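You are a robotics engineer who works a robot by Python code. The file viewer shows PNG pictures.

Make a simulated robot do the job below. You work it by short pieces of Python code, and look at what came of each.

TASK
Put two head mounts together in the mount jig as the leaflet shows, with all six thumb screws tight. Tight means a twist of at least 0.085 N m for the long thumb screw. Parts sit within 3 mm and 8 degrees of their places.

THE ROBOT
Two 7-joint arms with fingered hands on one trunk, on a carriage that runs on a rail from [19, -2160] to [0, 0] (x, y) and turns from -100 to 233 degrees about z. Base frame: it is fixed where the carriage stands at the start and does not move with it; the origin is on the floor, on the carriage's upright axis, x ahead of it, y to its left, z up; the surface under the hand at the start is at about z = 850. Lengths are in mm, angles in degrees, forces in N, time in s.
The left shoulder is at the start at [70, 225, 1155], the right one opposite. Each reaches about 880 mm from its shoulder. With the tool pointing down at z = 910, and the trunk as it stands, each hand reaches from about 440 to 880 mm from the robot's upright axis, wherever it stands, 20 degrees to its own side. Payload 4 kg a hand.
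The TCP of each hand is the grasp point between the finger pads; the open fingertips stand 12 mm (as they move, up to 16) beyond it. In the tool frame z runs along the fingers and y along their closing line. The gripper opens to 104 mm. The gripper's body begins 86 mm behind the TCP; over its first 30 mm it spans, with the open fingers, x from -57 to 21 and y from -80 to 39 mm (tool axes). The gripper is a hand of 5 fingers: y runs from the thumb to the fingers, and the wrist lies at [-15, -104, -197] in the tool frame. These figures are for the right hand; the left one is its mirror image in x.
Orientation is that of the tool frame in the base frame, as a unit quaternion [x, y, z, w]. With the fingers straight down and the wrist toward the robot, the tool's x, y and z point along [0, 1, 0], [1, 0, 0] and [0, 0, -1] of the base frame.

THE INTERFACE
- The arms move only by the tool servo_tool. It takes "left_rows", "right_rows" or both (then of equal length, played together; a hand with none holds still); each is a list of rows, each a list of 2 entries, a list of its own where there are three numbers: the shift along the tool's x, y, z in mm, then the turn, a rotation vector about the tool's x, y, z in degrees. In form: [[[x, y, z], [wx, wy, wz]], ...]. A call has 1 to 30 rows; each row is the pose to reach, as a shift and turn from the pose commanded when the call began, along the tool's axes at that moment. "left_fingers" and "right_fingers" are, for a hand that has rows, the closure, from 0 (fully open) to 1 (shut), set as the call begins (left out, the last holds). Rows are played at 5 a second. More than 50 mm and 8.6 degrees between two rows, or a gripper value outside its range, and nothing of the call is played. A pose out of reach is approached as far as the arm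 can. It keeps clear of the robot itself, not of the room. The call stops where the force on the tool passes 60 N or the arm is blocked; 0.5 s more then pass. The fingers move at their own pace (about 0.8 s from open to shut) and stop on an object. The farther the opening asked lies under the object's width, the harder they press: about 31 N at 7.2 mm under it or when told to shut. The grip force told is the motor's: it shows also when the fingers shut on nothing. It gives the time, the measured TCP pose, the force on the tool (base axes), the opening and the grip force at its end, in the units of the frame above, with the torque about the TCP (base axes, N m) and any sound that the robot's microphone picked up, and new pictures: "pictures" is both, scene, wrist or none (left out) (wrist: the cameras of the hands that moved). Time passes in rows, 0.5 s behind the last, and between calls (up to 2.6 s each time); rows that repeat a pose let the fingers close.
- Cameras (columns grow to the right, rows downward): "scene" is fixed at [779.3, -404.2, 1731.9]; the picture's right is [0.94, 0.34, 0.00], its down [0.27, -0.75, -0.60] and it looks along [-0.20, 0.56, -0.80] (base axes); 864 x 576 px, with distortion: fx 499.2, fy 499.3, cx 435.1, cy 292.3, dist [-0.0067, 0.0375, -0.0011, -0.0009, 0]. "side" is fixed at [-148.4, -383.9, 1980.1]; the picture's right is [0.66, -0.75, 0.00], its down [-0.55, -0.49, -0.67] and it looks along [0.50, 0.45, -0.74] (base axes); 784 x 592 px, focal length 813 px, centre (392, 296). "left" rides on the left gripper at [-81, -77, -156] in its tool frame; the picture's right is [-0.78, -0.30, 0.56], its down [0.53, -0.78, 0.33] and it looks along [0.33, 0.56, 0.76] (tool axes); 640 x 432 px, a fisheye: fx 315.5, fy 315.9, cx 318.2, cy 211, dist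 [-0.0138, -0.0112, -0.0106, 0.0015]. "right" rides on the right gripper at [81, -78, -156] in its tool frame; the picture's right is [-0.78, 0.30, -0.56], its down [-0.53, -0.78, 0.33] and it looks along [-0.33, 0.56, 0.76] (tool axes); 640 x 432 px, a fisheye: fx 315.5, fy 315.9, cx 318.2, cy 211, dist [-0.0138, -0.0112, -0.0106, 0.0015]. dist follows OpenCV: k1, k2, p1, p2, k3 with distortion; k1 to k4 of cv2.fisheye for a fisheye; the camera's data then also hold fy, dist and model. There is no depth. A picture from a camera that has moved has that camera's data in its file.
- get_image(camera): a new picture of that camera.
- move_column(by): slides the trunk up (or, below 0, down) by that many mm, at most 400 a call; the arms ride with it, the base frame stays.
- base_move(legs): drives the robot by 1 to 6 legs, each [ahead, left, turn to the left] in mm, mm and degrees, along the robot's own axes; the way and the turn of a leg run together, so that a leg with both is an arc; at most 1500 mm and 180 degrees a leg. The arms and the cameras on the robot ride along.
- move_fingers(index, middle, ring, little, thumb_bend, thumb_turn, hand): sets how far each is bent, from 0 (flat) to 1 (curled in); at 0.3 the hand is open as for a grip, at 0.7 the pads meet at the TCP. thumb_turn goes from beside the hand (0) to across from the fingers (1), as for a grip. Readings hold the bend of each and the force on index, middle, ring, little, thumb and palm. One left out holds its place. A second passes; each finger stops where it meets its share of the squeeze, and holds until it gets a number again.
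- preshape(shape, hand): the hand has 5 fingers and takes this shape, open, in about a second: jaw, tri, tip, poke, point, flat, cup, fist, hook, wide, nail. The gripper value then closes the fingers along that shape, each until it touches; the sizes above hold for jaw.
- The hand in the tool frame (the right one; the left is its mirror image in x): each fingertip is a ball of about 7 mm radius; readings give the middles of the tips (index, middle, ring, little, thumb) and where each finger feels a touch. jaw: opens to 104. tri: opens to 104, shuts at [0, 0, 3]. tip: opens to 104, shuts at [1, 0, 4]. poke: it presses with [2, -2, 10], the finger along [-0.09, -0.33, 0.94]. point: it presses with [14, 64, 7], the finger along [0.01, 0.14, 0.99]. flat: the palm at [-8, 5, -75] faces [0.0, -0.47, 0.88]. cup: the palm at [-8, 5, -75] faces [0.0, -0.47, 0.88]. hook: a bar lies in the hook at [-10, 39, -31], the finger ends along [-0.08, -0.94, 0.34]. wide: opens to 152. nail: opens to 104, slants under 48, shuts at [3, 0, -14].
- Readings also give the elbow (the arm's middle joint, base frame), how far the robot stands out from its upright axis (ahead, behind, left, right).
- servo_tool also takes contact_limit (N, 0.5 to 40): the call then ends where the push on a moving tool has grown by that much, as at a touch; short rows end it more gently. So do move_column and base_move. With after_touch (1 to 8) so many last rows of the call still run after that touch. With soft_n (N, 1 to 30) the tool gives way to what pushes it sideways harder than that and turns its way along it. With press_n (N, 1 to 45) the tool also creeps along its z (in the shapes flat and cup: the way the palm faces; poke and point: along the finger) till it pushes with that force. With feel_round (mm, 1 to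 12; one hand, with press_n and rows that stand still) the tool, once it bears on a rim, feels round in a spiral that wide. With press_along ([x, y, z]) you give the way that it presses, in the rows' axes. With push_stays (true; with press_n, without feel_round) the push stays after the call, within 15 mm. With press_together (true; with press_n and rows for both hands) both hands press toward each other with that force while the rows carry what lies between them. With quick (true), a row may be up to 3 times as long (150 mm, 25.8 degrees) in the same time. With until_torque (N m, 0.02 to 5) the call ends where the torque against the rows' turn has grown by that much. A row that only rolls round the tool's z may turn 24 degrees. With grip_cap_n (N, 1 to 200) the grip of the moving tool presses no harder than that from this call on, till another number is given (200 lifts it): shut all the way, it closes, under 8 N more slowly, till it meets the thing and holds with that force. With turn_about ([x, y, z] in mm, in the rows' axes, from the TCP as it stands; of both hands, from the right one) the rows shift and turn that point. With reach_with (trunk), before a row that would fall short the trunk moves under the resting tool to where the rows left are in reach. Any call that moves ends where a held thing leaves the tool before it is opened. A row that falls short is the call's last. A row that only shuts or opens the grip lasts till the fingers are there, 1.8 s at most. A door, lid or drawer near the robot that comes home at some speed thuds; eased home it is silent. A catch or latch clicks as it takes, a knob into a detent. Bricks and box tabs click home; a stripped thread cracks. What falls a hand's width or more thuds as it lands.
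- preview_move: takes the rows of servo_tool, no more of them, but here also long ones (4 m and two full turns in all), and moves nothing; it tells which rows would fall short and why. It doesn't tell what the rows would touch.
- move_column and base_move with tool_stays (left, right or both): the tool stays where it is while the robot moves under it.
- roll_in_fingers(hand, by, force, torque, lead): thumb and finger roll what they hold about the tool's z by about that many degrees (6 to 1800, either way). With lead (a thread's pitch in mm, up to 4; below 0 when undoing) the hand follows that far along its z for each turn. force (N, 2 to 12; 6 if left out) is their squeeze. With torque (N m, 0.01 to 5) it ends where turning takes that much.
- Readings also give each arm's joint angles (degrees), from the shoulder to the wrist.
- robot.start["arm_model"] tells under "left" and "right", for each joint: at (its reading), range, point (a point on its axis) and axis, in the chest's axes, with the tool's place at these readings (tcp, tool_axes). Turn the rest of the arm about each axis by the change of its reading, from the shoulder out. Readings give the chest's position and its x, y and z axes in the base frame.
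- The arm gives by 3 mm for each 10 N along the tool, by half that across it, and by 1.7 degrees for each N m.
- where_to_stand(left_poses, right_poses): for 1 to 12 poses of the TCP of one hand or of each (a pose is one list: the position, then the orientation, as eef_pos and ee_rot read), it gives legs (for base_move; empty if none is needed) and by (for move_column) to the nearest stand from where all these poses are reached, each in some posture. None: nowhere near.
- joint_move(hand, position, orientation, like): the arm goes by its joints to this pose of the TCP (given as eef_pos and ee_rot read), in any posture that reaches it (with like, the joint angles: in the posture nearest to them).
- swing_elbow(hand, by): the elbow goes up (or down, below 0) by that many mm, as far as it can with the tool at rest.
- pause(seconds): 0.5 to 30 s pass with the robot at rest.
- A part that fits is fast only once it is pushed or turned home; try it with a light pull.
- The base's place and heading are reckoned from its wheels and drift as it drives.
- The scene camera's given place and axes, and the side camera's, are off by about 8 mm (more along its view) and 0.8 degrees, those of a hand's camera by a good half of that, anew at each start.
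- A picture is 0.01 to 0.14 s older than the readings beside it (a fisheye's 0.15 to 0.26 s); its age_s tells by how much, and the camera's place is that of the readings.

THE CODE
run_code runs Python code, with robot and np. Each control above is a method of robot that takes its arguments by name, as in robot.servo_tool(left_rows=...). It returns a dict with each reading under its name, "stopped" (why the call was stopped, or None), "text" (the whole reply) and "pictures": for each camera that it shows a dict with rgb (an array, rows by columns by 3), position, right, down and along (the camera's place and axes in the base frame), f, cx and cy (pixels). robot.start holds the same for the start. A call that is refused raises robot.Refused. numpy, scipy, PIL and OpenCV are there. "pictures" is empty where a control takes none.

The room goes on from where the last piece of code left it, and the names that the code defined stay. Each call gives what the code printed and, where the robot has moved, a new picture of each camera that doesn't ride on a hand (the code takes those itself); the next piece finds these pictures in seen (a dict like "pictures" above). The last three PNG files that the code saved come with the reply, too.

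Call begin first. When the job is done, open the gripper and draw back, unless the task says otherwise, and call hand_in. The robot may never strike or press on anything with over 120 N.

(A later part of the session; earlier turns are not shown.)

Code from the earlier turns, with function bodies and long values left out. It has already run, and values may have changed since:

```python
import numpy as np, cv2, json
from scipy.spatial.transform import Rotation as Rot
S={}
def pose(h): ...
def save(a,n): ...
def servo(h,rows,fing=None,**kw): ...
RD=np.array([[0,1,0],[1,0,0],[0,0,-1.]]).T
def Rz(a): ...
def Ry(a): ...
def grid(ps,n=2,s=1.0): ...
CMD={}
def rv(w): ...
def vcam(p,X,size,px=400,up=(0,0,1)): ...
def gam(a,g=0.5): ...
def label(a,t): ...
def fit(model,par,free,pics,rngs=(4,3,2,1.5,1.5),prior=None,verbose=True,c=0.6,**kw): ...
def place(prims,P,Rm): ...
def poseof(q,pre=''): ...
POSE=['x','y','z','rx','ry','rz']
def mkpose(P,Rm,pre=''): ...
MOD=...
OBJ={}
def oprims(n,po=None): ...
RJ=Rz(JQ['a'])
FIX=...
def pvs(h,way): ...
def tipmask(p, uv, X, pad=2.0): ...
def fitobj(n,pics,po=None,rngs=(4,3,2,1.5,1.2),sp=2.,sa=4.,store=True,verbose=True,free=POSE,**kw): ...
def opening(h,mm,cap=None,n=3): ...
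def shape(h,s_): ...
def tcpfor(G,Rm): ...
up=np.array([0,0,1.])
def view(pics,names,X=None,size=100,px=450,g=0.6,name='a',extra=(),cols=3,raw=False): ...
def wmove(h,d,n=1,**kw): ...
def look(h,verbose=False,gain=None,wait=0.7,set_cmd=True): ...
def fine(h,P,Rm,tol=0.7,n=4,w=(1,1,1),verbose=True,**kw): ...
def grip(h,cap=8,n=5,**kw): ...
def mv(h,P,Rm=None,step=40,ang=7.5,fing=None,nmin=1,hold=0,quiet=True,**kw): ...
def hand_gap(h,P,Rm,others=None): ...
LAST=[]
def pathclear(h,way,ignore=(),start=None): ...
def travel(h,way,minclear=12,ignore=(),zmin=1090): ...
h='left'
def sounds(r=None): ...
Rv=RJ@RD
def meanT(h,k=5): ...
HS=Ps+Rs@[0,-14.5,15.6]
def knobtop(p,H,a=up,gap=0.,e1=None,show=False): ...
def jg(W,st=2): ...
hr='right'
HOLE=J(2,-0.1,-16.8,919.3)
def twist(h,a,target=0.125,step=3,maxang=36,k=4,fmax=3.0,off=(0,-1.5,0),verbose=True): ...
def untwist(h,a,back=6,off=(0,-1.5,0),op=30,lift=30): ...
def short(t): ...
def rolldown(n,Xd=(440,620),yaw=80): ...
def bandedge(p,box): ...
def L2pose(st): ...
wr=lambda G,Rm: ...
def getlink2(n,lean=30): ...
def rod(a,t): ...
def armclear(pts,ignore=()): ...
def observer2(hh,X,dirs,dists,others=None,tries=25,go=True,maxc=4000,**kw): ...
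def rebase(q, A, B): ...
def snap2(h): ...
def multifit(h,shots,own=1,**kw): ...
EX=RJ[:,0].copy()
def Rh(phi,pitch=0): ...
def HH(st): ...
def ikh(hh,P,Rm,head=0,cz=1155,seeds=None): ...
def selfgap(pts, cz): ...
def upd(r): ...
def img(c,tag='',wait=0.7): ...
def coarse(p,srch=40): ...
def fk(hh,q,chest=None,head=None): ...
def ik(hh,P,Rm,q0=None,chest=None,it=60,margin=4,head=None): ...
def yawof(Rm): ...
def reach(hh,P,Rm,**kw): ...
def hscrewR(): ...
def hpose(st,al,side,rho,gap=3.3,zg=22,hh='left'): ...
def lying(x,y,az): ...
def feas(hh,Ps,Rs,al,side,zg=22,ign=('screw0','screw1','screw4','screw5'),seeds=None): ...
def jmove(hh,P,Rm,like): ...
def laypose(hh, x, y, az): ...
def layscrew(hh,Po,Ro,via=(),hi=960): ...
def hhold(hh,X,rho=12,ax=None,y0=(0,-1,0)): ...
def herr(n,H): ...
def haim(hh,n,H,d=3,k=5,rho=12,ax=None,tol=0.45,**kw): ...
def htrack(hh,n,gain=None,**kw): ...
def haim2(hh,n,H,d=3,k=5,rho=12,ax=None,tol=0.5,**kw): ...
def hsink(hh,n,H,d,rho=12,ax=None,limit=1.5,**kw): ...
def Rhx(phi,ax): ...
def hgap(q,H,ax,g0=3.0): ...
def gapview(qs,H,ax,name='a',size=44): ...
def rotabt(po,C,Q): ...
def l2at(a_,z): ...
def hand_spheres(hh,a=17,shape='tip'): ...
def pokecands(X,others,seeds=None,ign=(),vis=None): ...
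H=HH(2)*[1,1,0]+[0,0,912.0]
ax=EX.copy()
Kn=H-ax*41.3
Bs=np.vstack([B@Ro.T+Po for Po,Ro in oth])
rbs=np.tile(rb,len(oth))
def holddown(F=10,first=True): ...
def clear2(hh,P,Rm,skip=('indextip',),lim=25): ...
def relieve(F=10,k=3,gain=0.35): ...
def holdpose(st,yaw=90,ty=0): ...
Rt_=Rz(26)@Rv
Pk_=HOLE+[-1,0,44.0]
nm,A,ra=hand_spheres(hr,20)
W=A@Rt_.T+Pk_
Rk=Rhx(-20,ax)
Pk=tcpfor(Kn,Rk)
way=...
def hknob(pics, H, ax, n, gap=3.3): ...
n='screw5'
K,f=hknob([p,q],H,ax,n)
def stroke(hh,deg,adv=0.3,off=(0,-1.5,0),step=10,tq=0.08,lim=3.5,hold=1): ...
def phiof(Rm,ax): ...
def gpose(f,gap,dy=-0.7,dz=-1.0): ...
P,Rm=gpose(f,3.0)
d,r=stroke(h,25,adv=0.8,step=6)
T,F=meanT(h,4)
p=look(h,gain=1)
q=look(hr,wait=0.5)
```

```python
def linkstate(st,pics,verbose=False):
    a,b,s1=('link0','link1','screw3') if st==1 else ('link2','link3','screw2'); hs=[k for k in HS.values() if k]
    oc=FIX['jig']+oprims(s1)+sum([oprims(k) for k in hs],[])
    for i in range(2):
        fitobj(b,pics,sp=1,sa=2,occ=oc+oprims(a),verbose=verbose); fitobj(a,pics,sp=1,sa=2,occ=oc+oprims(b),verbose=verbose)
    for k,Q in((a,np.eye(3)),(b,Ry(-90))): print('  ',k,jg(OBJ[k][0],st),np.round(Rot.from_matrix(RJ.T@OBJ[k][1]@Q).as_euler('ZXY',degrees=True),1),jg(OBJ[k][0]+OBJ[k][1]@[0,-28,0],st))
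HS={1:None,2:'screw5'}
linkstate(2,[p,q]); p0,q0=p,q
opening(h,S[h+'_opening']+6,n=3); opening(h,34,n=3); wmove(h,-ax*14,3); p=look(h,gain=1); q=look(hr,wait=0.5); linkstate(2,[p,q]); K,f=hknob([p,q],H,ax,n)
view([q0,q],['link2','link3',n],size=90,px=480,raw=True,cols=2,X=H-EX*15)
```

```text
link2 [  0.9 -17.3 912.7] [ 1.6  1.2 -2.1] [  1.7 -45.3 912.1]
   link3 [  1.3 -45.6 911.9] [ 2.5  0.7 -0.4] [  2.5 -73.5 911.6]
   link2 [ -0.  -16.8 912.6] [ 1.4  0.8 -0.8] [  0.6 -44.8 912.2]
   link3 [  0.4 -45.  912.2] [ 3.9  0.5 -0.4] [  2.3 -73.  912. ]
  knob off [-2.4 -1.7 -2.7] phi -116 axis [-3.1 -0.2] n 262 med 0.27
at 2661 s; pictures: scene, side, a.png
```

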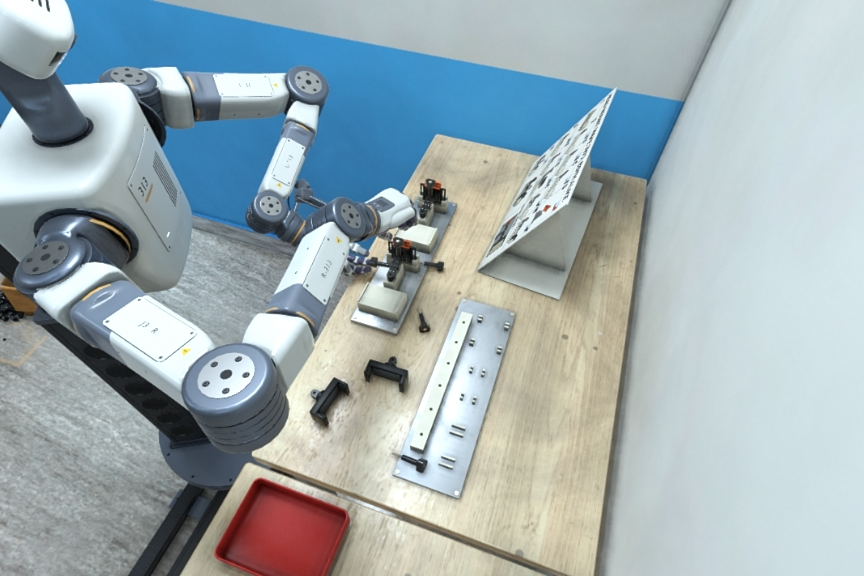

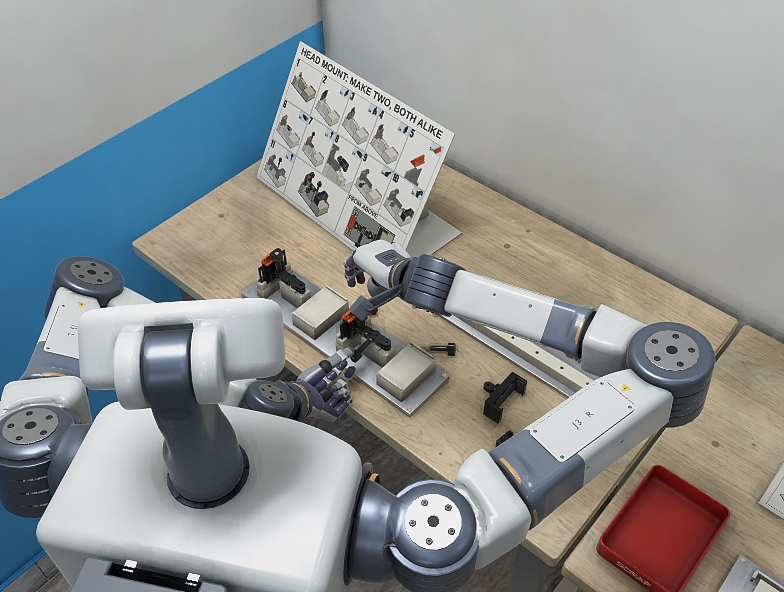

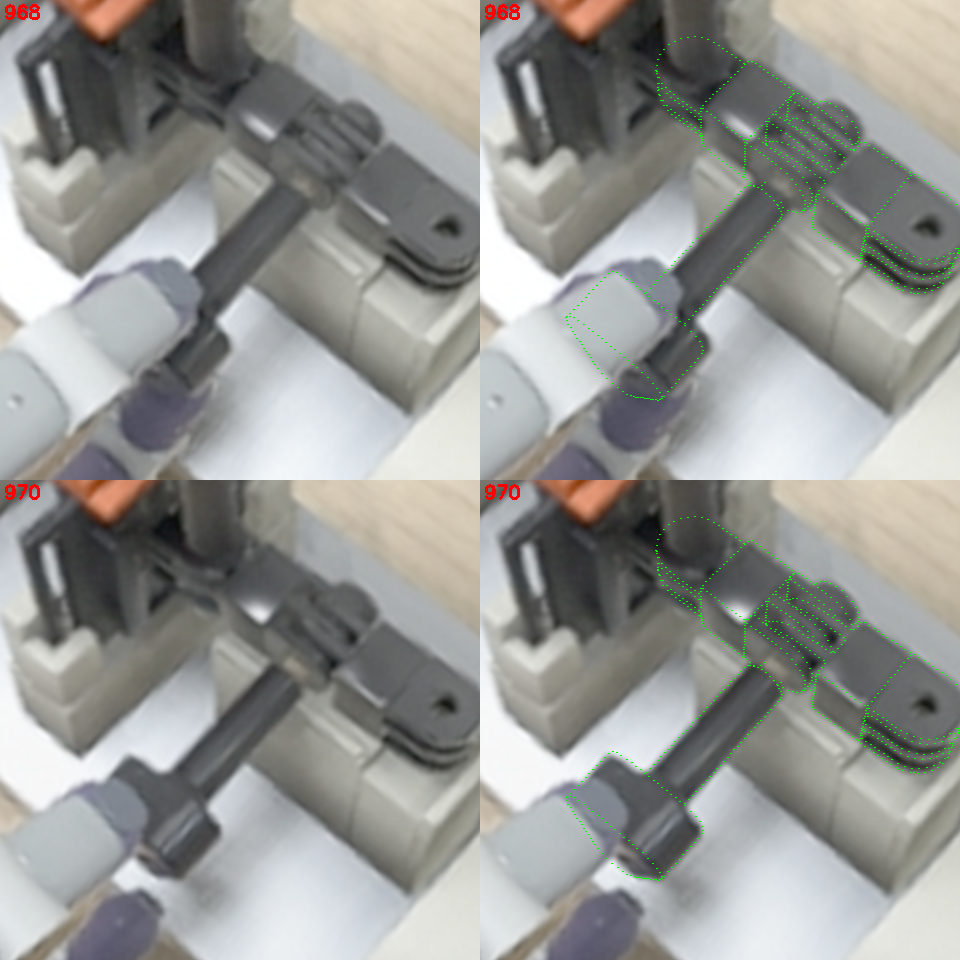

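```python
def hmeasure(st,n,g=3.0):
    p=look(h,gain=1); q=look(hr,wait=0.5); linkstate(st,[p,q]); Hc=HH(st); K,f=hknob([p,q],H,ax,n,g); gp=(Hc-K)@ax-37.5; LAST[:]=[p,q]; print('   gap %.1f'%gp); return K,f,gp
def hcycle(K,f,f1=6,cap=5,adv=0.5,tq=0.08):
    off=RJ.T@(K-H+ax*37.5); g=-off[0]; P,Rm=gpose(f,g,np.clip(off[1]*0.6,-1.5,1.5),np.clip(off[2]*0.5,-1.5,1))
    mv(h,P-ax*13,Rm,ang=8); p=look(h); r=mv(h,P,Rm,step=2.5,contact_limit=2)
    if r['stopped']: print('  touched on the way in'); return None
    p=look(h); r=servo(h,[[[0,0,0],[0,0,0]]]*8,1.0,grip_cap_n=cap); T,F=meanT(h,2); tp=np.array(S[h+'_fingertips'])[[0,1,4],:2]
    print('  grip e',np.round(p['Pt']-P,1),p['nm'],'F',np.round(F,1),'tips',tp.tolist(),S[h+'_finger forces'])
    if np.linalg.norm(F)>2.5: return None
    d,r=stroke(h,f1-f,adv=adv,tq=tq); T,F=meanT(h,3); print('  turned %.0f'%d,'twist %.3f'%(-T@ax),'F',np.round(F,1),'tips',np.array(S[h+'_fingertips'])[[0,1,4],:2].tolist(),sounds(r)); return d,r,-T@ax
def hletgo():
    opening(h,S[h+'_opening']+6,n=3); opening(h,34,n=3); wmove(h,-ax*15,3)
o=hcycle(K,f); p0=look(h,gain=1); q0=look(hr,wait=0.5); hletgo(); K,f,gp=hmeasure(2,n)
view([p0,q0]+LAST,[],size=90,px=420,raw=True,cols=4,X=H-EX*20)
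```

```text
grip e [0.4 0.4 0.5] 0 F [-0.7 -0.3  0.2] tips [[-9.0, 12.6], [9.3, 10.0], [-0.3, -18.4]] [3.2, 1.1, 0.1, 0.1, 3.6, 0.0]
  turned 121 twist 0.030 F [-0.4 -0.   0.1] tips [[-9.1, 11.6], [9.1, 9.9], [0.4, -18.3]] []
   link2 [  0.4 -16.8 912.8] [-1.6  0.3 -0.4] [ -0.4 -44.8 912.7]
   link3 [ -0.8 -45.  912.4] [ 1.   0.3 -0.4] [ -0.3 -73.  912.3]
  knob off [-2.8  2.  -3.3] phi -120 axis [ 0.8 -1.3] n 269 med 0.24
   gap 2.9
at 2681 s; pictures: scene, side, a.png
```

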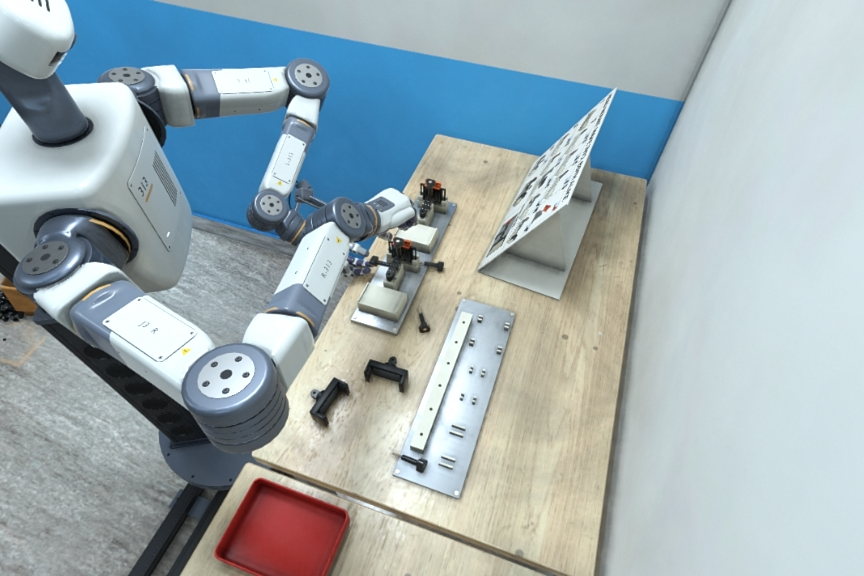

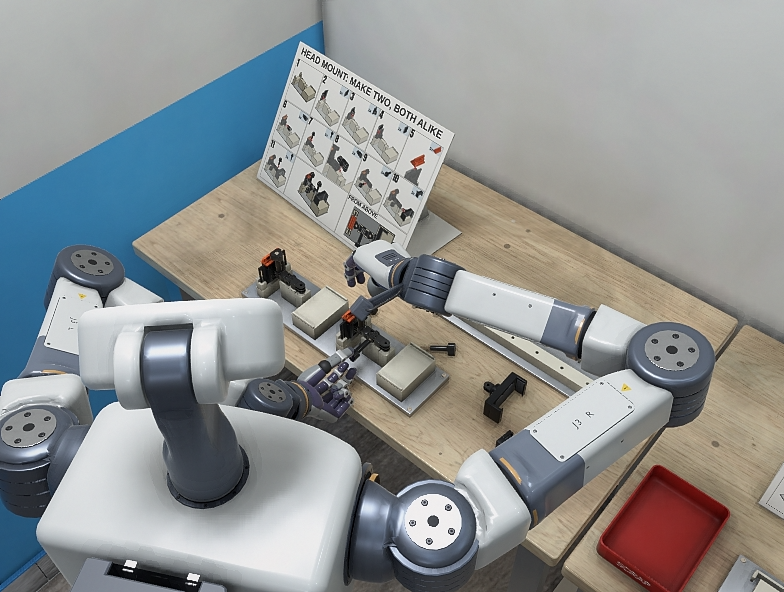

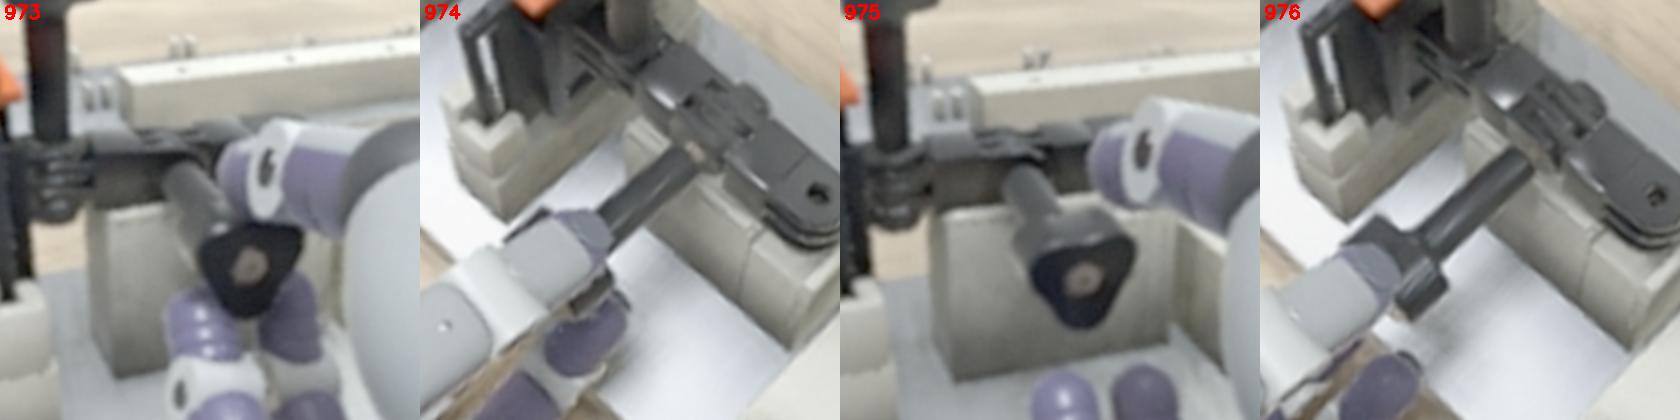

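```python
def hloop(st,n,K,f,N,gmin=0.8):
    qs=[]; gp=9
    for i in range(N):
        o=hcycle(K,f,f1=8)
        if o is None: print('ABORT'); return K,f,gp,qs,False
        if o[1]['stopped'] or o[2]>0.06: print('RESIST'); return K,f,gp,qs,False
        hletgo(); K,f,gp=hmeasure(st,n,min(gp,3.0)); qs.append(LAST[1])
        ya=abs(np.degrees(np.arctan2(OBJ['link0' if st==1 else 'link2'][1][1,0],OBJ['link0' if st==1 else 'link2'][1][0,0]))-0.5)
        if ya>6 or gp<gmin: break
    return K,f,gp,qs,True
K,f,gp,qs,ok=hloop(2,n,K,f,4)
save(grid([label(gam(vcam(q,H-ax*8,50,400)['rgb'],0.5),q['id']) for q in qs],4),'a')
```

```text
grip e [-0.4  0.4 -0.4] 0 F [-0.  -0.2  0.5] tips [[-8.8, 13.1], [9.4, 10.8], [-0.1, -18.1]] [2.1, 2.4, 0.0, 0.0, 4.3, 0.0]
  turned 127 twist 0.014 F [-1.4 -0.3  0.9] tips [[-8.5, 13.3], [9.0, 9.8], [0.0, -17.1]] []
   link2 [  1.  -16.3 912.3] [-3.1  0.1 -0.6] [ -0.5 -44.3 912.2]
   link3 [ -0.9 -44.4 912.1] [ 1.1 -0.8 -1.2] [ -0.4 -72.4 912.5]
  knob off [-2.8  3.4 -3.1] phi -119 axis [ 1.9 -1. ] n 260 med 0.25
   gap 2.8
  grip e [-0.6 -0.4  0.3] 0 F [0.7 0.  0.2] tips [[-9.4, 9.6], [9.1, 12.0], [0.1, -16.6]] [2.3, 2.8, 0.0, 0.0, 5.2, 0.0]
  turned 127 twist 0.034 F [ 0.2 -0.2  0.3] tips [[-9.4, 9.6], [9.1, 12.0], [0.1, -16.6]] []
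   link2 [  0.7 -16.8 912.4] [-2.5  0.3 -0.5] [ -0.6 -44.8 912.2]
   link3 [ -0.9 -45.1 912. ] [ 1.3 -0.6 -0.5] [ -0.2 -73.1 912.3]
  knob off [-2.7  2.2 -2.7] phi -117 axis [ 1.1 -0.2] n 268 med 0.24
   gap 2.6
  grip e [ 0.1 -0.2  0.4] 0 F [ 0.4 -0.1  0.2] tips [[-8.7, 13.0], [9.2, 12.3], [-0.3, -17.1]] [2.5, 1.7, 0.0, 0.1, 3.8, 0.0]
  turned 125 twist 0.030 F [-0.2 -0.2  0.5] tips [[-8.7, 12.0], [9.2, 12.3], [0.8, -15.9]] []
   link2 [  1.  -16.7 912.7] [-3.6 -0.3 -1. ] [ -0.7 -44.6 912.9]
   link3 [ -0.7 -44.8 912.4] [ 0.3 -0.2 -1.3] [ -0.6 -72.8 912.5]
  knob off [-2.2  3.  -3.1] phi -117 axis [ 1.8 -1.6] n 266 med 0.23
   gap 2.0
  grip e [ 0.4 -0.3 -0.4] 0 F [-0.4  0.1 -0.4] tips [[-8.8, 11.5], [8.5, 12.9], [0.4, -16.7]] [1.4, 1.7, 0.1, 0.0, 3.1, 0.1]
  turned 125 twist -0.013 F [-0.2 -0.4  0.7] tips [[-7.2, 10.7], [7.7, 13.1], [0.3, -17.5]] []
   link2 [  0.6 -16.7 912.4] [-1.8 -0.  -0.6] [ -0.3 -44.7 912.4]
   link3 [ -0.5 -45.2 912. ] [ 0.6 -0.5 -0.6] [ -0.2 -73.2 912.2]
  knob off [-1.9  1.9 -3.1] phi -118 axis [ 0.7 -1. ] n 257 med 0.21
   gap 2.1
at 2760 s; pictures: scene, side, a.png
```

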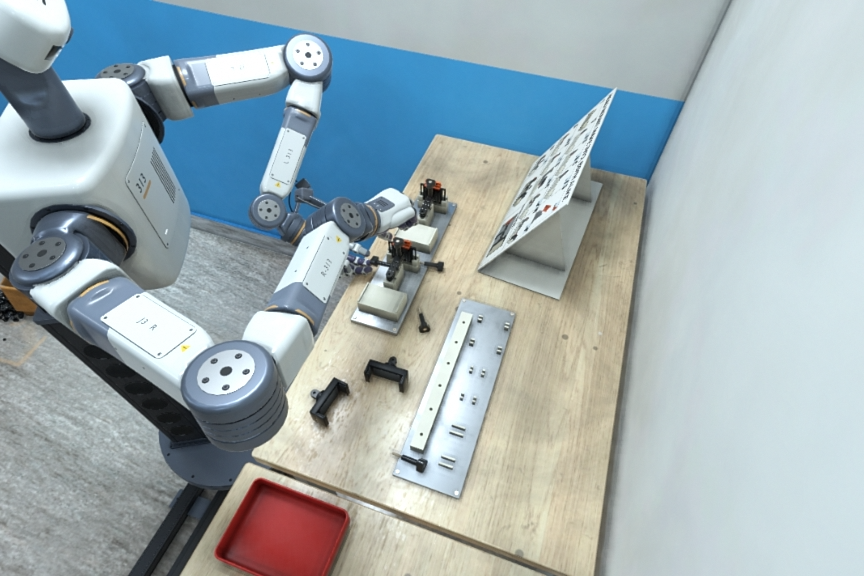

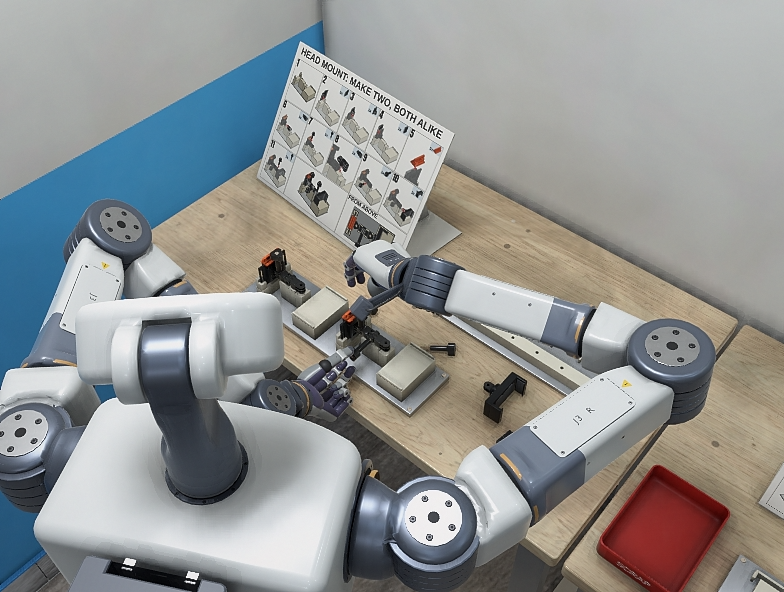

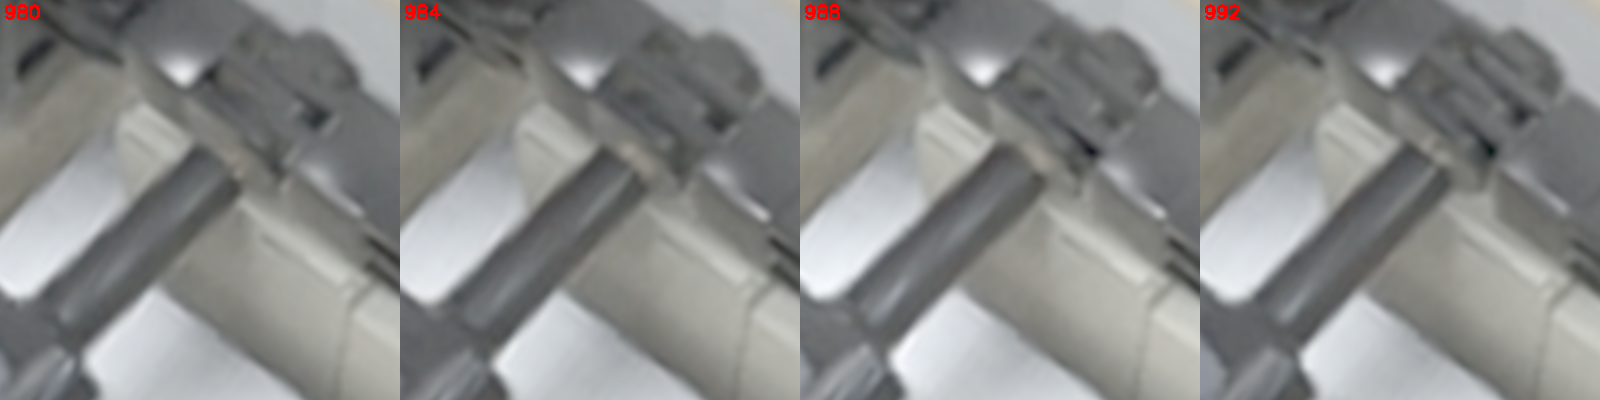

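```python
K,f,gp,qs,ok=hloop(2,n,K,f,4,gmin=0.9)
save(grid([label(gam(vcam(q,H-ax*8,50,400)['rgb'],0.5),q['id']) for q in qs],4),'a')
```

```text
grip e [-0.4  0.4  1.2] 0 F [-0.8  0.2  0.2] tips [[-10.0, 14.8], [9.4, 11.3], [-0.7, -15.8]] [3.0, 1.7, 0.0, 0.0, 4.1, 0.0]
  turned 126 twist 0.000 F [-2.  -1.2  0.8] tips [[-10.0, 14.8], [9.4, 11.3], [0.7, -15.2]] []
   link2 [  0.7 -16.3 912.9] [-3.4  0.3 -1.3] [ -1.  -44.3 912.7]
   link3 [ -1.3 -44.8 912.5] [ 1.5 -0.5 -1.2] [ -0.6 -72.8 912.8]
  knob off [-1.9  2.8 -3.1] phi -116 axis [ 1.4 -1.5] n 271 med 0.21
   gap 1.4
  grip e [ 0.8 -0.1  0.6] 0 F [ 0.4 -0.3 -0.6] tips [[-9.6, 15.3], [8.9, 13.5], [-0.8, -15.0]] [2.3, 1.7, 0.0, 0.0, 3.3, 0.0]
  turned 124 twist 0.027 F [-1.1 -0.2  0.7] tips [[-8.7, 13.7], [9.4, 13.0], [-0.1, -14.1]] []
   link2 [  0.7 -16.3 912.8] [-3.1  0.8 -1.8] [ -0.8 -44.2 912.4]
   link3 [ -1.2 -44.7 912.4] [ 1.3 -0.2 -2.2] [ -0.6 -72.7 912.5]
  knob off [-1.6  3.4 -3.4] phi -115 axis [ 2.1 -1.4] n 268 med 0.22
   gap 1.4
  grip e [-0.1 -0.8  0.2] 0 F [-0.1 -0.2 -0.4] tips [[-7.8, 13.3], [9.8, 13.4], [-0.5, -17.4]] [2.3, 3.2, 0.0, 0.1, 4.8, 0.0]
  turned 123 twist 0.007 F [-0.7  0.1  1. ] tips [[-9.0, 12.1], [9.8, 13.4], [-0.6, -16.0]] []
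   link2 [  0.7 -16.5 912.5] [-2.2 -0.3 -0.7] [ -0.4 -44.5 912.6]
   link3 [ -0.4 -45.  912.3] [ 0.4  0.3 -0.6] [ -0.2 -73.  912.1]
  knob off [-1.1  2.2 -3. ] phi -119 axis [ 0.9 -1. ] n 260 med 0.24
   gap 1.2
  grip e [-0.6 -0.9  0.7] 0 F [ 0.4 -0.2  0.2] tips [[-8.7, 10.8], [9.2, 13.6], [0.5, -16.9]] [3.9, 2.6, 0.0, 0.0, 5.4, 0.1]
  turned 127 twist 0.034 F [-0.4 -0.4  0.6] tips [[-8.8, 9.5], [8.9, 12.6], [0.6, -17.4]] []
   link2 [  0.4 -16.6 912.7] [-1.6  0.7 -1.8] [ -0.4 -44.6 912.4]
   link3 [ -1.1 -44.9 912.4] [ 1.1 -0.6 -0.1] [ -0.5 -72.9 912.6]
  knob off [-1.   2.2 -3.2] phi -120 axis [ 0.7 -0.9] n 263 med 0.22
   gap 1.1
at 2839 s; pictures: scene, side, a.png
```

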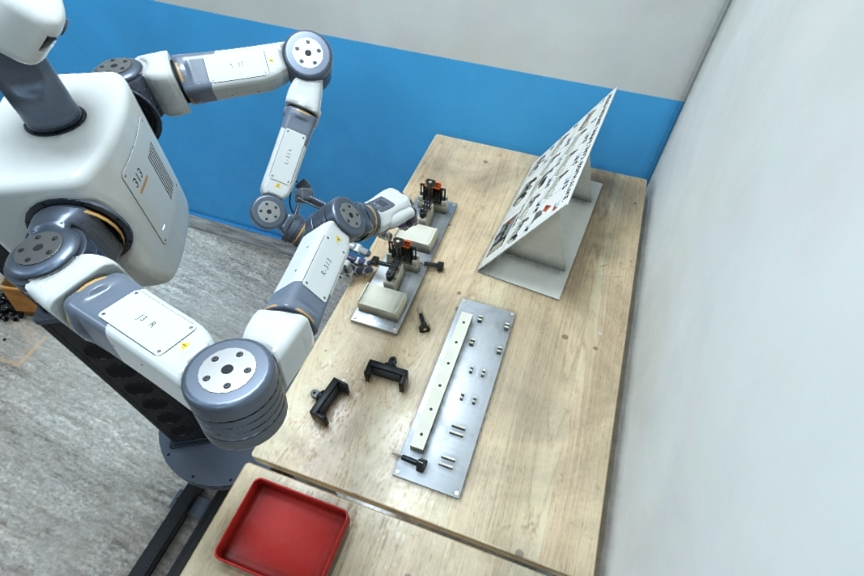

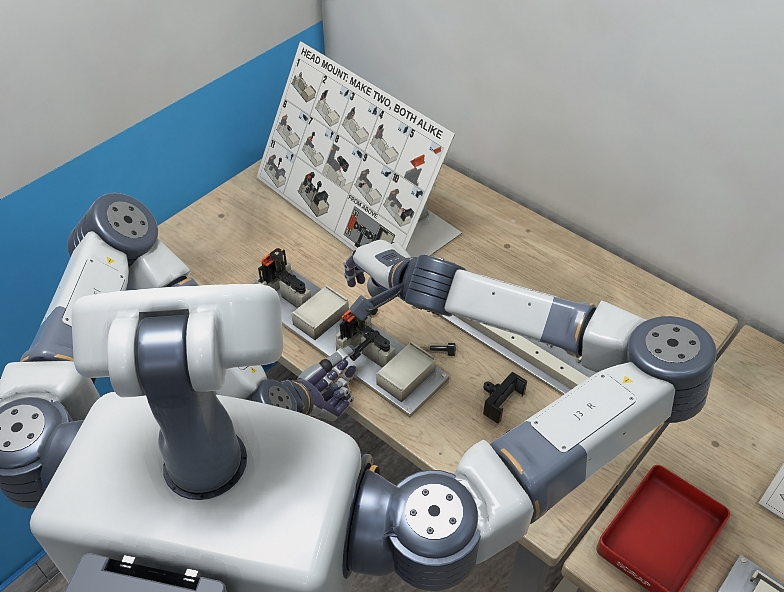

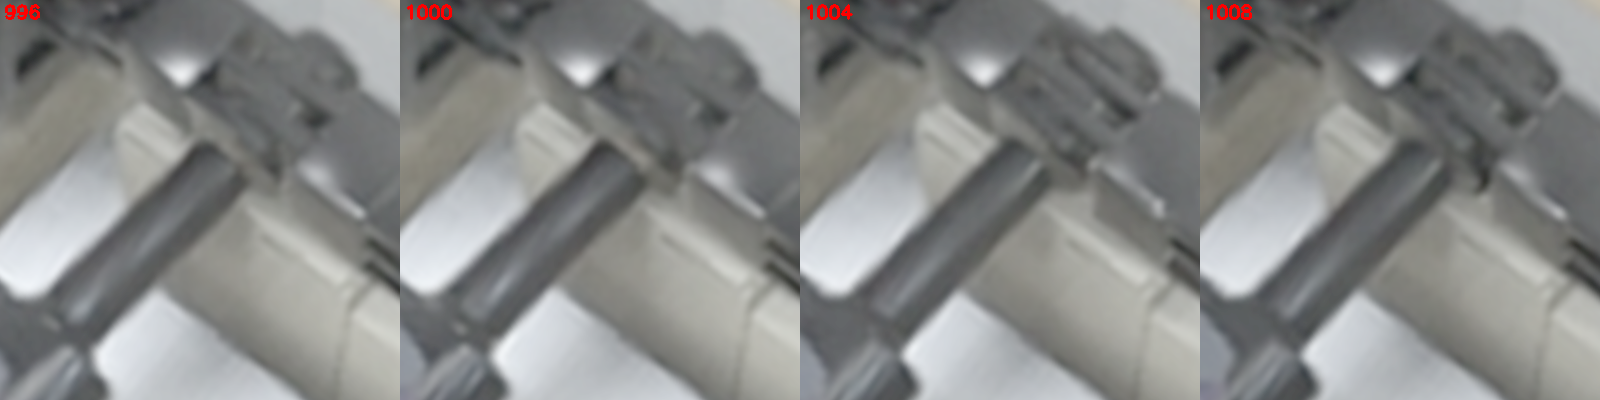

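```python
def takeknob(hh,Hh,gap=0.2,cap=9,yawrange=(-30,90),tipz=44.0,app=20,guess=None):
    # three-finger grip on a vertical knob; Hh = hole at the top prong
    if guess is not None:
        Rm=Rz(guess)@Rv; travel(hh,[(Hh+[0,0,tipz+app+8],Rm)],minclear=5,zmin=1090)
    p=look(hh,gain=1); Kc,la=knobtop(p,Hh,gap=gap); la=(la-yawrange[0])%120+yawrange[0]; Rm=Rz(la)@Rv; P=Kc*[1,1,0]+[0,0,Hh[2]+tipz+gap]+Rm@[0,1.0,0]
    fine(hh,P+[0,0,app-4],Rm,tol=0.8,n=2); p=fine(hh,P,Rm,tol=0.7,n=2,step=3,contact_limit=2.5)
    for c in sorted({4,cap}):
        r=servo(hh,[[[0,0,0],[0,0,0]]]*8,1.0,grip_cap_n=c); T,F=meanT(hh,3); print('  cap',c,np.round(T,3),np.round(F,1),S[hh+'_finger forces'],np.array(S[hh+'_fingertips'])[[0,1,4]].tolist())
        if np.linalg.norm(F)>3: break
    return look(hh,gain=1),la
print(hand_gap(hr,HOLE+[0,0,72],Rz(26)@Rv),hand_gap(hr,HOLE+[0,0,44],Rz(26)@Rv))
q,la=takeknob(hr,HOLE,guess=26,cap=9); print(S['right_elbow'],S['right_joint angles'])
p=look(h); view([p,q],[],size=120,px=520,raw=True,cols=2,X=H+[-15,10,15])
```

```text
55.274950042367934 36.536924014860034
  at [483. 242. 991.] elbow [507.6, -118.9, 1222.1] clear (17.0, 'screw2', 'indextip') arm (174, 'screw2')
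  knobtop centre [-0.6 -0. ] lobe 27.0 r0 10.2 sc 0.144
  fine 2 e [ 0.62  0.76 -0.07] ea [ 0.01 -0.11 -0.09] nm 425
  fine 1 e [-0.12 -0.32  0.02] ea [ 0.01 -0.13 -0.09] nm 427
  cap 4 [0.013 0.003 0.007] [ 0.  -0.5  0.3] [1.5, 2.2, 0.1, 0.1, 3.2, 0.0] [[7.7, 15.8, 3.9], [-9.3, 13.3, 4.4], [0.1, -14.5, 2.7]]
  cap 9 [ 0.003 -0.01  -0.033] [-0.2 -0.3  0.1] [3.3, 4.3, 0.0, 0.0, 5.9, 0.0] [[9.5, 14.2, 4.3], [-7.9, 11.9, 4.5], [0.1, -14.5, 2.7]]
[504.3, -116.4, 1207.2] [94.3, 25.0, -99.6, 110.2, 53.4, -81.3, 92.8]
at 2854 s; pictures: scene, side, a.png
```

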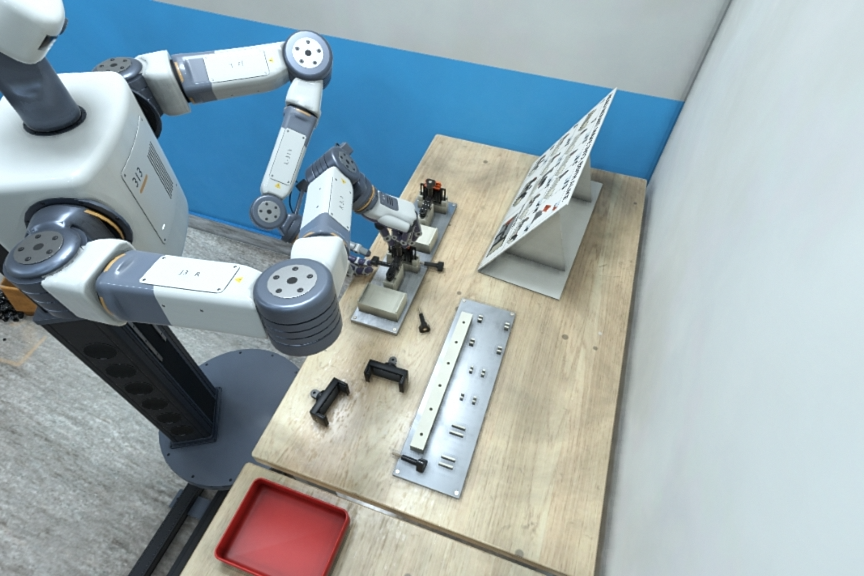

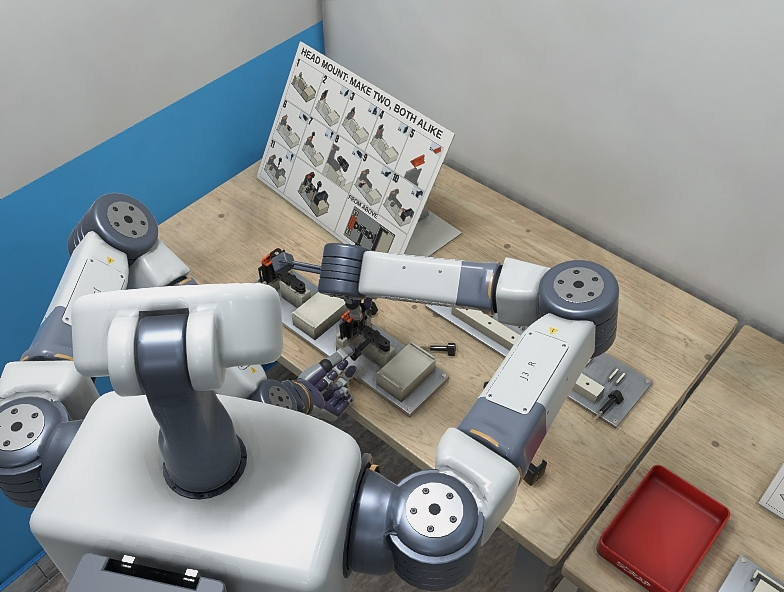

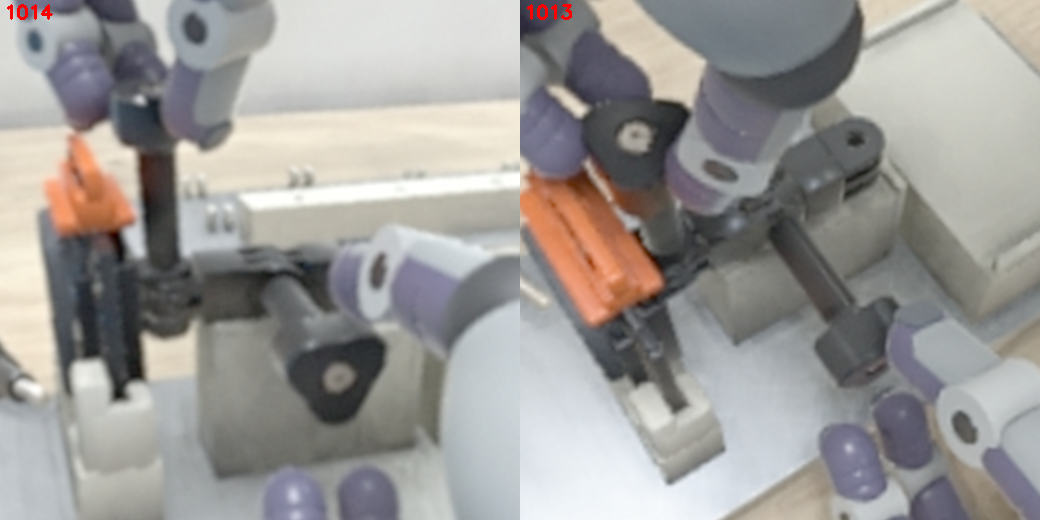

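```python
r=servo(hr,[[[0,0,0],[0,0,0]]]*6,press_n=3); q=look(hr,gain=1); print(meanT(hr,3),S['right_finger forces'])
def hmeasure2(st,n,g=0.5):
    p=look(h,gain=1); q=look(hr,wait=0.5); K,f=hknob([p,q],H,ax,n,g); LAST[:]=[p,q]; print('   right F',S['right_mean force'],S['right_finger forces']); return K,f
def hloop2(st,n,K,f,N,cap=6):
    for i in range(N):
        o=hcycle(K,f,f1=8,cap=cap,adv=0.27,tq=0.07)
        if o is None: print('ABORT'); return K,f,'abort'
        if o[1]['stopped'] or o[2]>0.06: print('RESIST at phi %.0f'%phiof(CMD[h][1],ax),S['right_mean force']); return K,f,'resist'
        hletgo(); K,f=hmeasure2(st,n)
    return K,f,'free'
K,f=hmeasure2(2,n,1.0); K,f,state=hloop2(2,n,K,f,5)
p=look(h,gain=1); q=look(hr,wait=0.5); view([p,q],[],size=120,px=520,raw=True,cols=2,X=H+[-15,10,15])
```

```text
(array([ 0.02, -0.  , -0.01]), array([ 0.1  , -0.533,  3.   ])) [5.6, 5.1, 0.0, 0.1, 8.8, 0.0]
  knob off [-0.8  1.3 -1.5] phi -123 axis [ 1.2 -1.9] n 232 med 0.25
   right F [0.43, -0.79, 2.95] [5.7, 5.2, 0.0, 0.0, 8.8, 0.0]
  grip e [-1.3 -0.7  0.7] 0 F [-0.1  0.8  0.1] tips [[-8.7, 16.2], [9.9, 8.7], [-1.1, -14.2]] [2.4, 2.4, 0.0, 0.1, 4.7, 0.0]
  turned 130 twist 0.000 F [-1.3 -1.  -0.1] tips [[-8.7, 16.2], [8.7, 7.2], [-0.1, -14.9]] []
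  knob off [-1.2  2.  -1.3] phi -113 axis [ 2.  -2.4] n 229 med 0.31
   right F [0.45, -0.94, 2.93] [5.7, 4.8, 0.0, 0.0, 7.8, 0.0]
  grip e [-0.2 -0.6 -0.1] 0 F [0.4 0.6 0.4] tips [[-8.9, 15.3], [8.7, 12.4], [-0.6, -15.1]] [4.5, 2.3, 0.0, 0.0, 5.7, 0.0]
  stop: stopped in row 8 (left hand): the torque grew by the amount asked; the commanded pose is now the measured one
  turned 63 twist 0.083 F [0.2 0.1 1.2] tips [[-8.8, 15.3], [8.7, 11.8], [-1.2, -14.2]] []
RESIST at phi -50 [-0.4, -0.71, 1.54]
at 2894 s; pictures: scene, side, a.png
```

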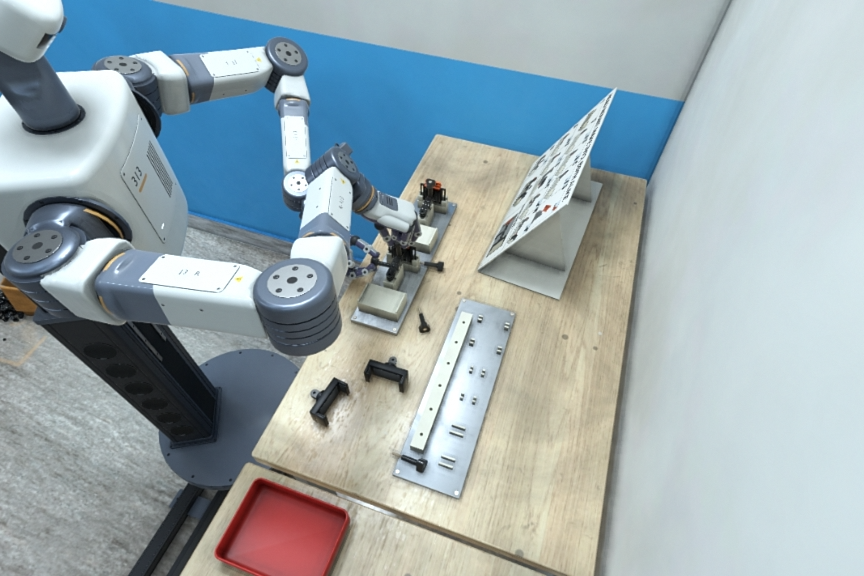

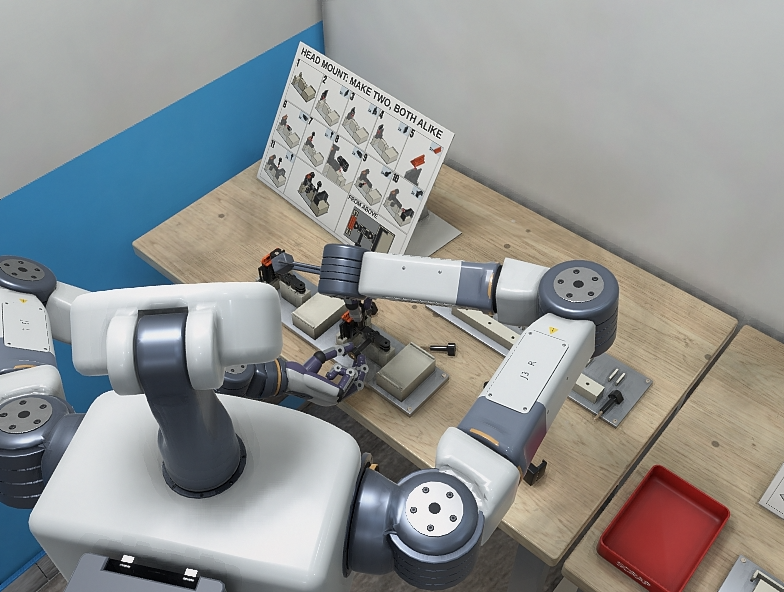

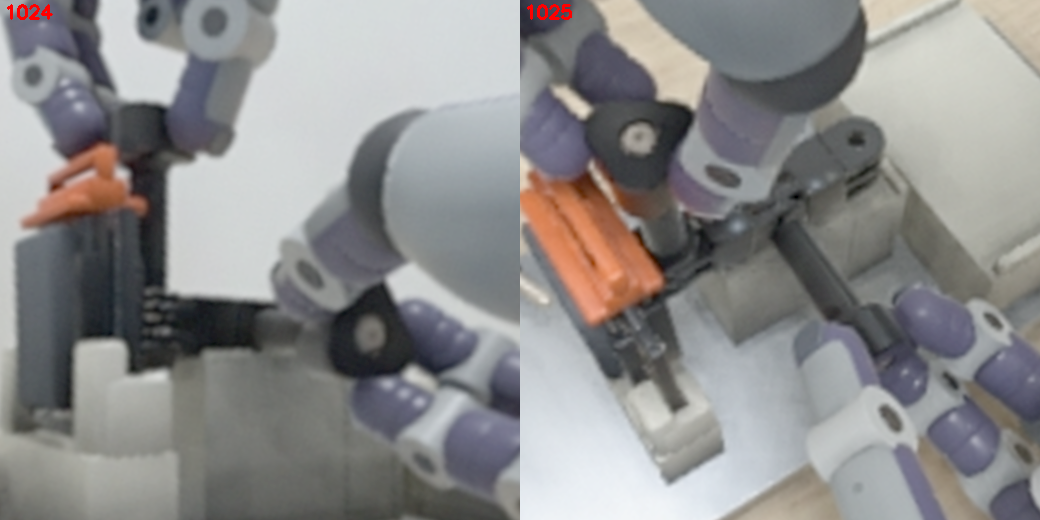

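```python
r=servo(h,[[[0,0,0],[0,0,0]]]*6,1.0,grip_cap_n=9); T,F=meanT(h,6); print('twist %.3f'%(-T@ax),np.round(F,1),S[h+'_finger forces'])
t,a_=twist(h,-ax,target=0.13,step=2.5,maxang=30,fmax=4.0); print(S['right_mean force'],S['right_finger forces'])
p=look(h,gain=1); q=look(hr,wait=0.5); view([p,q],[],size=120,px=520,raw=True,cols=2,X=H+[-15,10,15])
```

```text
twist 0.120 [0.9 1.2 1.2] [4.2, 8.8, 0.0, 0.0, 8.9, 0.1]
  ang 2.5 twist 0.130 T [-0.13 -0.02  0.01] F [0.8 0.8 1.5] ff 5.4 9.5 9.1 tips [[-8.1, 13.9], [10.1, 11.8], [0.2, -14.2]] []
[-0.74, -1.42, 1.97] [5.3, 4.0, 0.0, 0.0, 7.9, 0.0]
at 2906 s; pictures: scene, side, a.png
```

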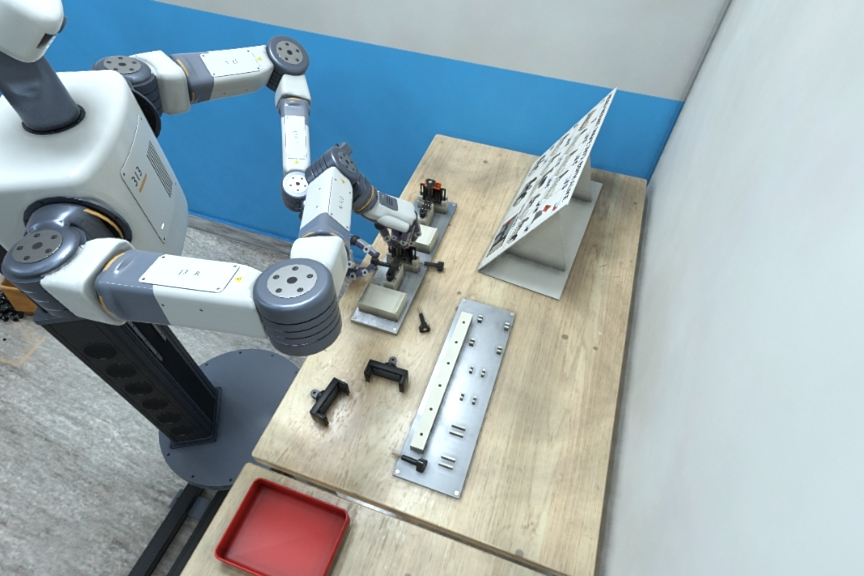

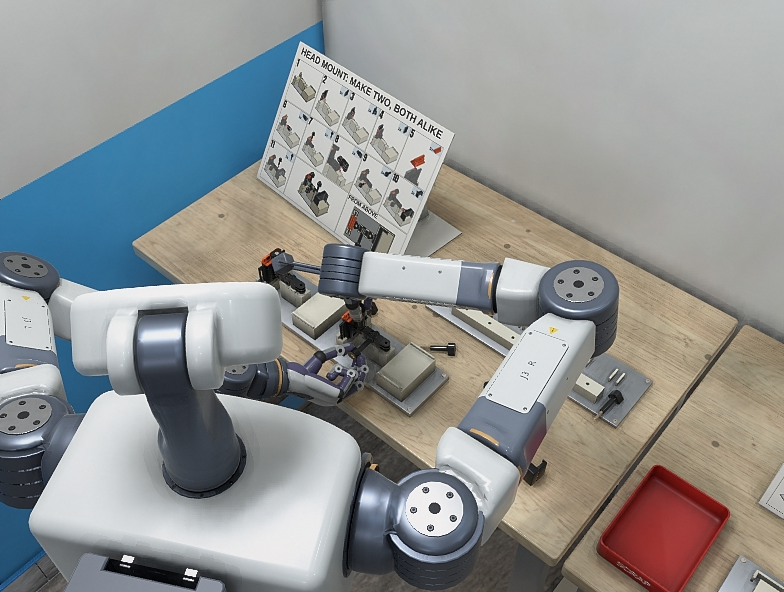

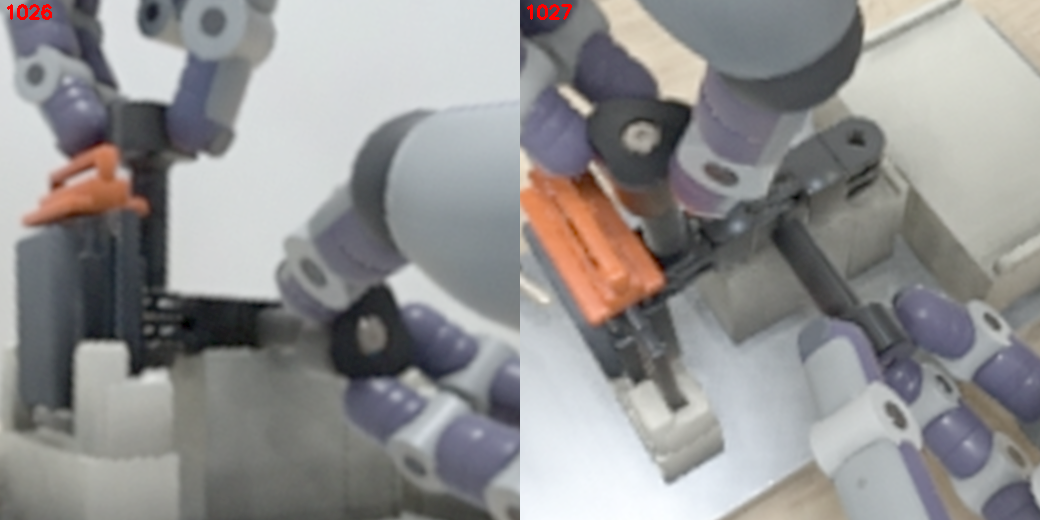

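```python
t,a_=twist(h,-ax,target=0.145,step=2,maxang=8,fmax=4.5)
untwist(h,-ax,back=8,op=34,lift=22)
p=look(h,gain=1)
opening(hr,S['right_opening']+5,n=3); r=opening(hr,30,n=3); print(sounds(r)); wmove(hr,[0,0,35],4); q=look(hr,gain=1)
mv(h,*gpose(-10,22),ang=8); p=look(h,gain=1); linkstate(2,[p,q]); K,f=hknob([p,q],H,ax,n,0.3); print('gap',(HH(2)-K)@ax-37.5)
view([p,q],['link2','link3',n],size=120,px=480,raw=True,cols=2,X=H+[-10,10,10])
```

```text
ang 2 twist 0.145 T [-0.14 -0.01  0.02] F [0.6 0.7 1.2] ff 5.4 9.7 9.1 tips [[-8.1, 13.9], [10.1, 11.8], [0.2, -14.2]] []
  eased: twist 0.070 [0.1 0.4 0.6]
  open 35.0 [0.1, 0.1, 0.1, 0.0, 0.0, 0.0] []
[]
[]
   link2 [ -0.2 -17.3 913.7] [-4.2  1.   2.4] [ -2.3 -45.2 913.2]
   link3 [ -0.4 -45.2 912.5] [ 0.7  1.9 -1.6] [ -0.1 -73.1 911.6]
  knob off [-0.5  0.6 -3.3] phi -60 axis [ 1.5 -0.5] n 260 med 0.23
gap -1.2333908599408758
at 2927 s; pictures: scene, side, a.png
```

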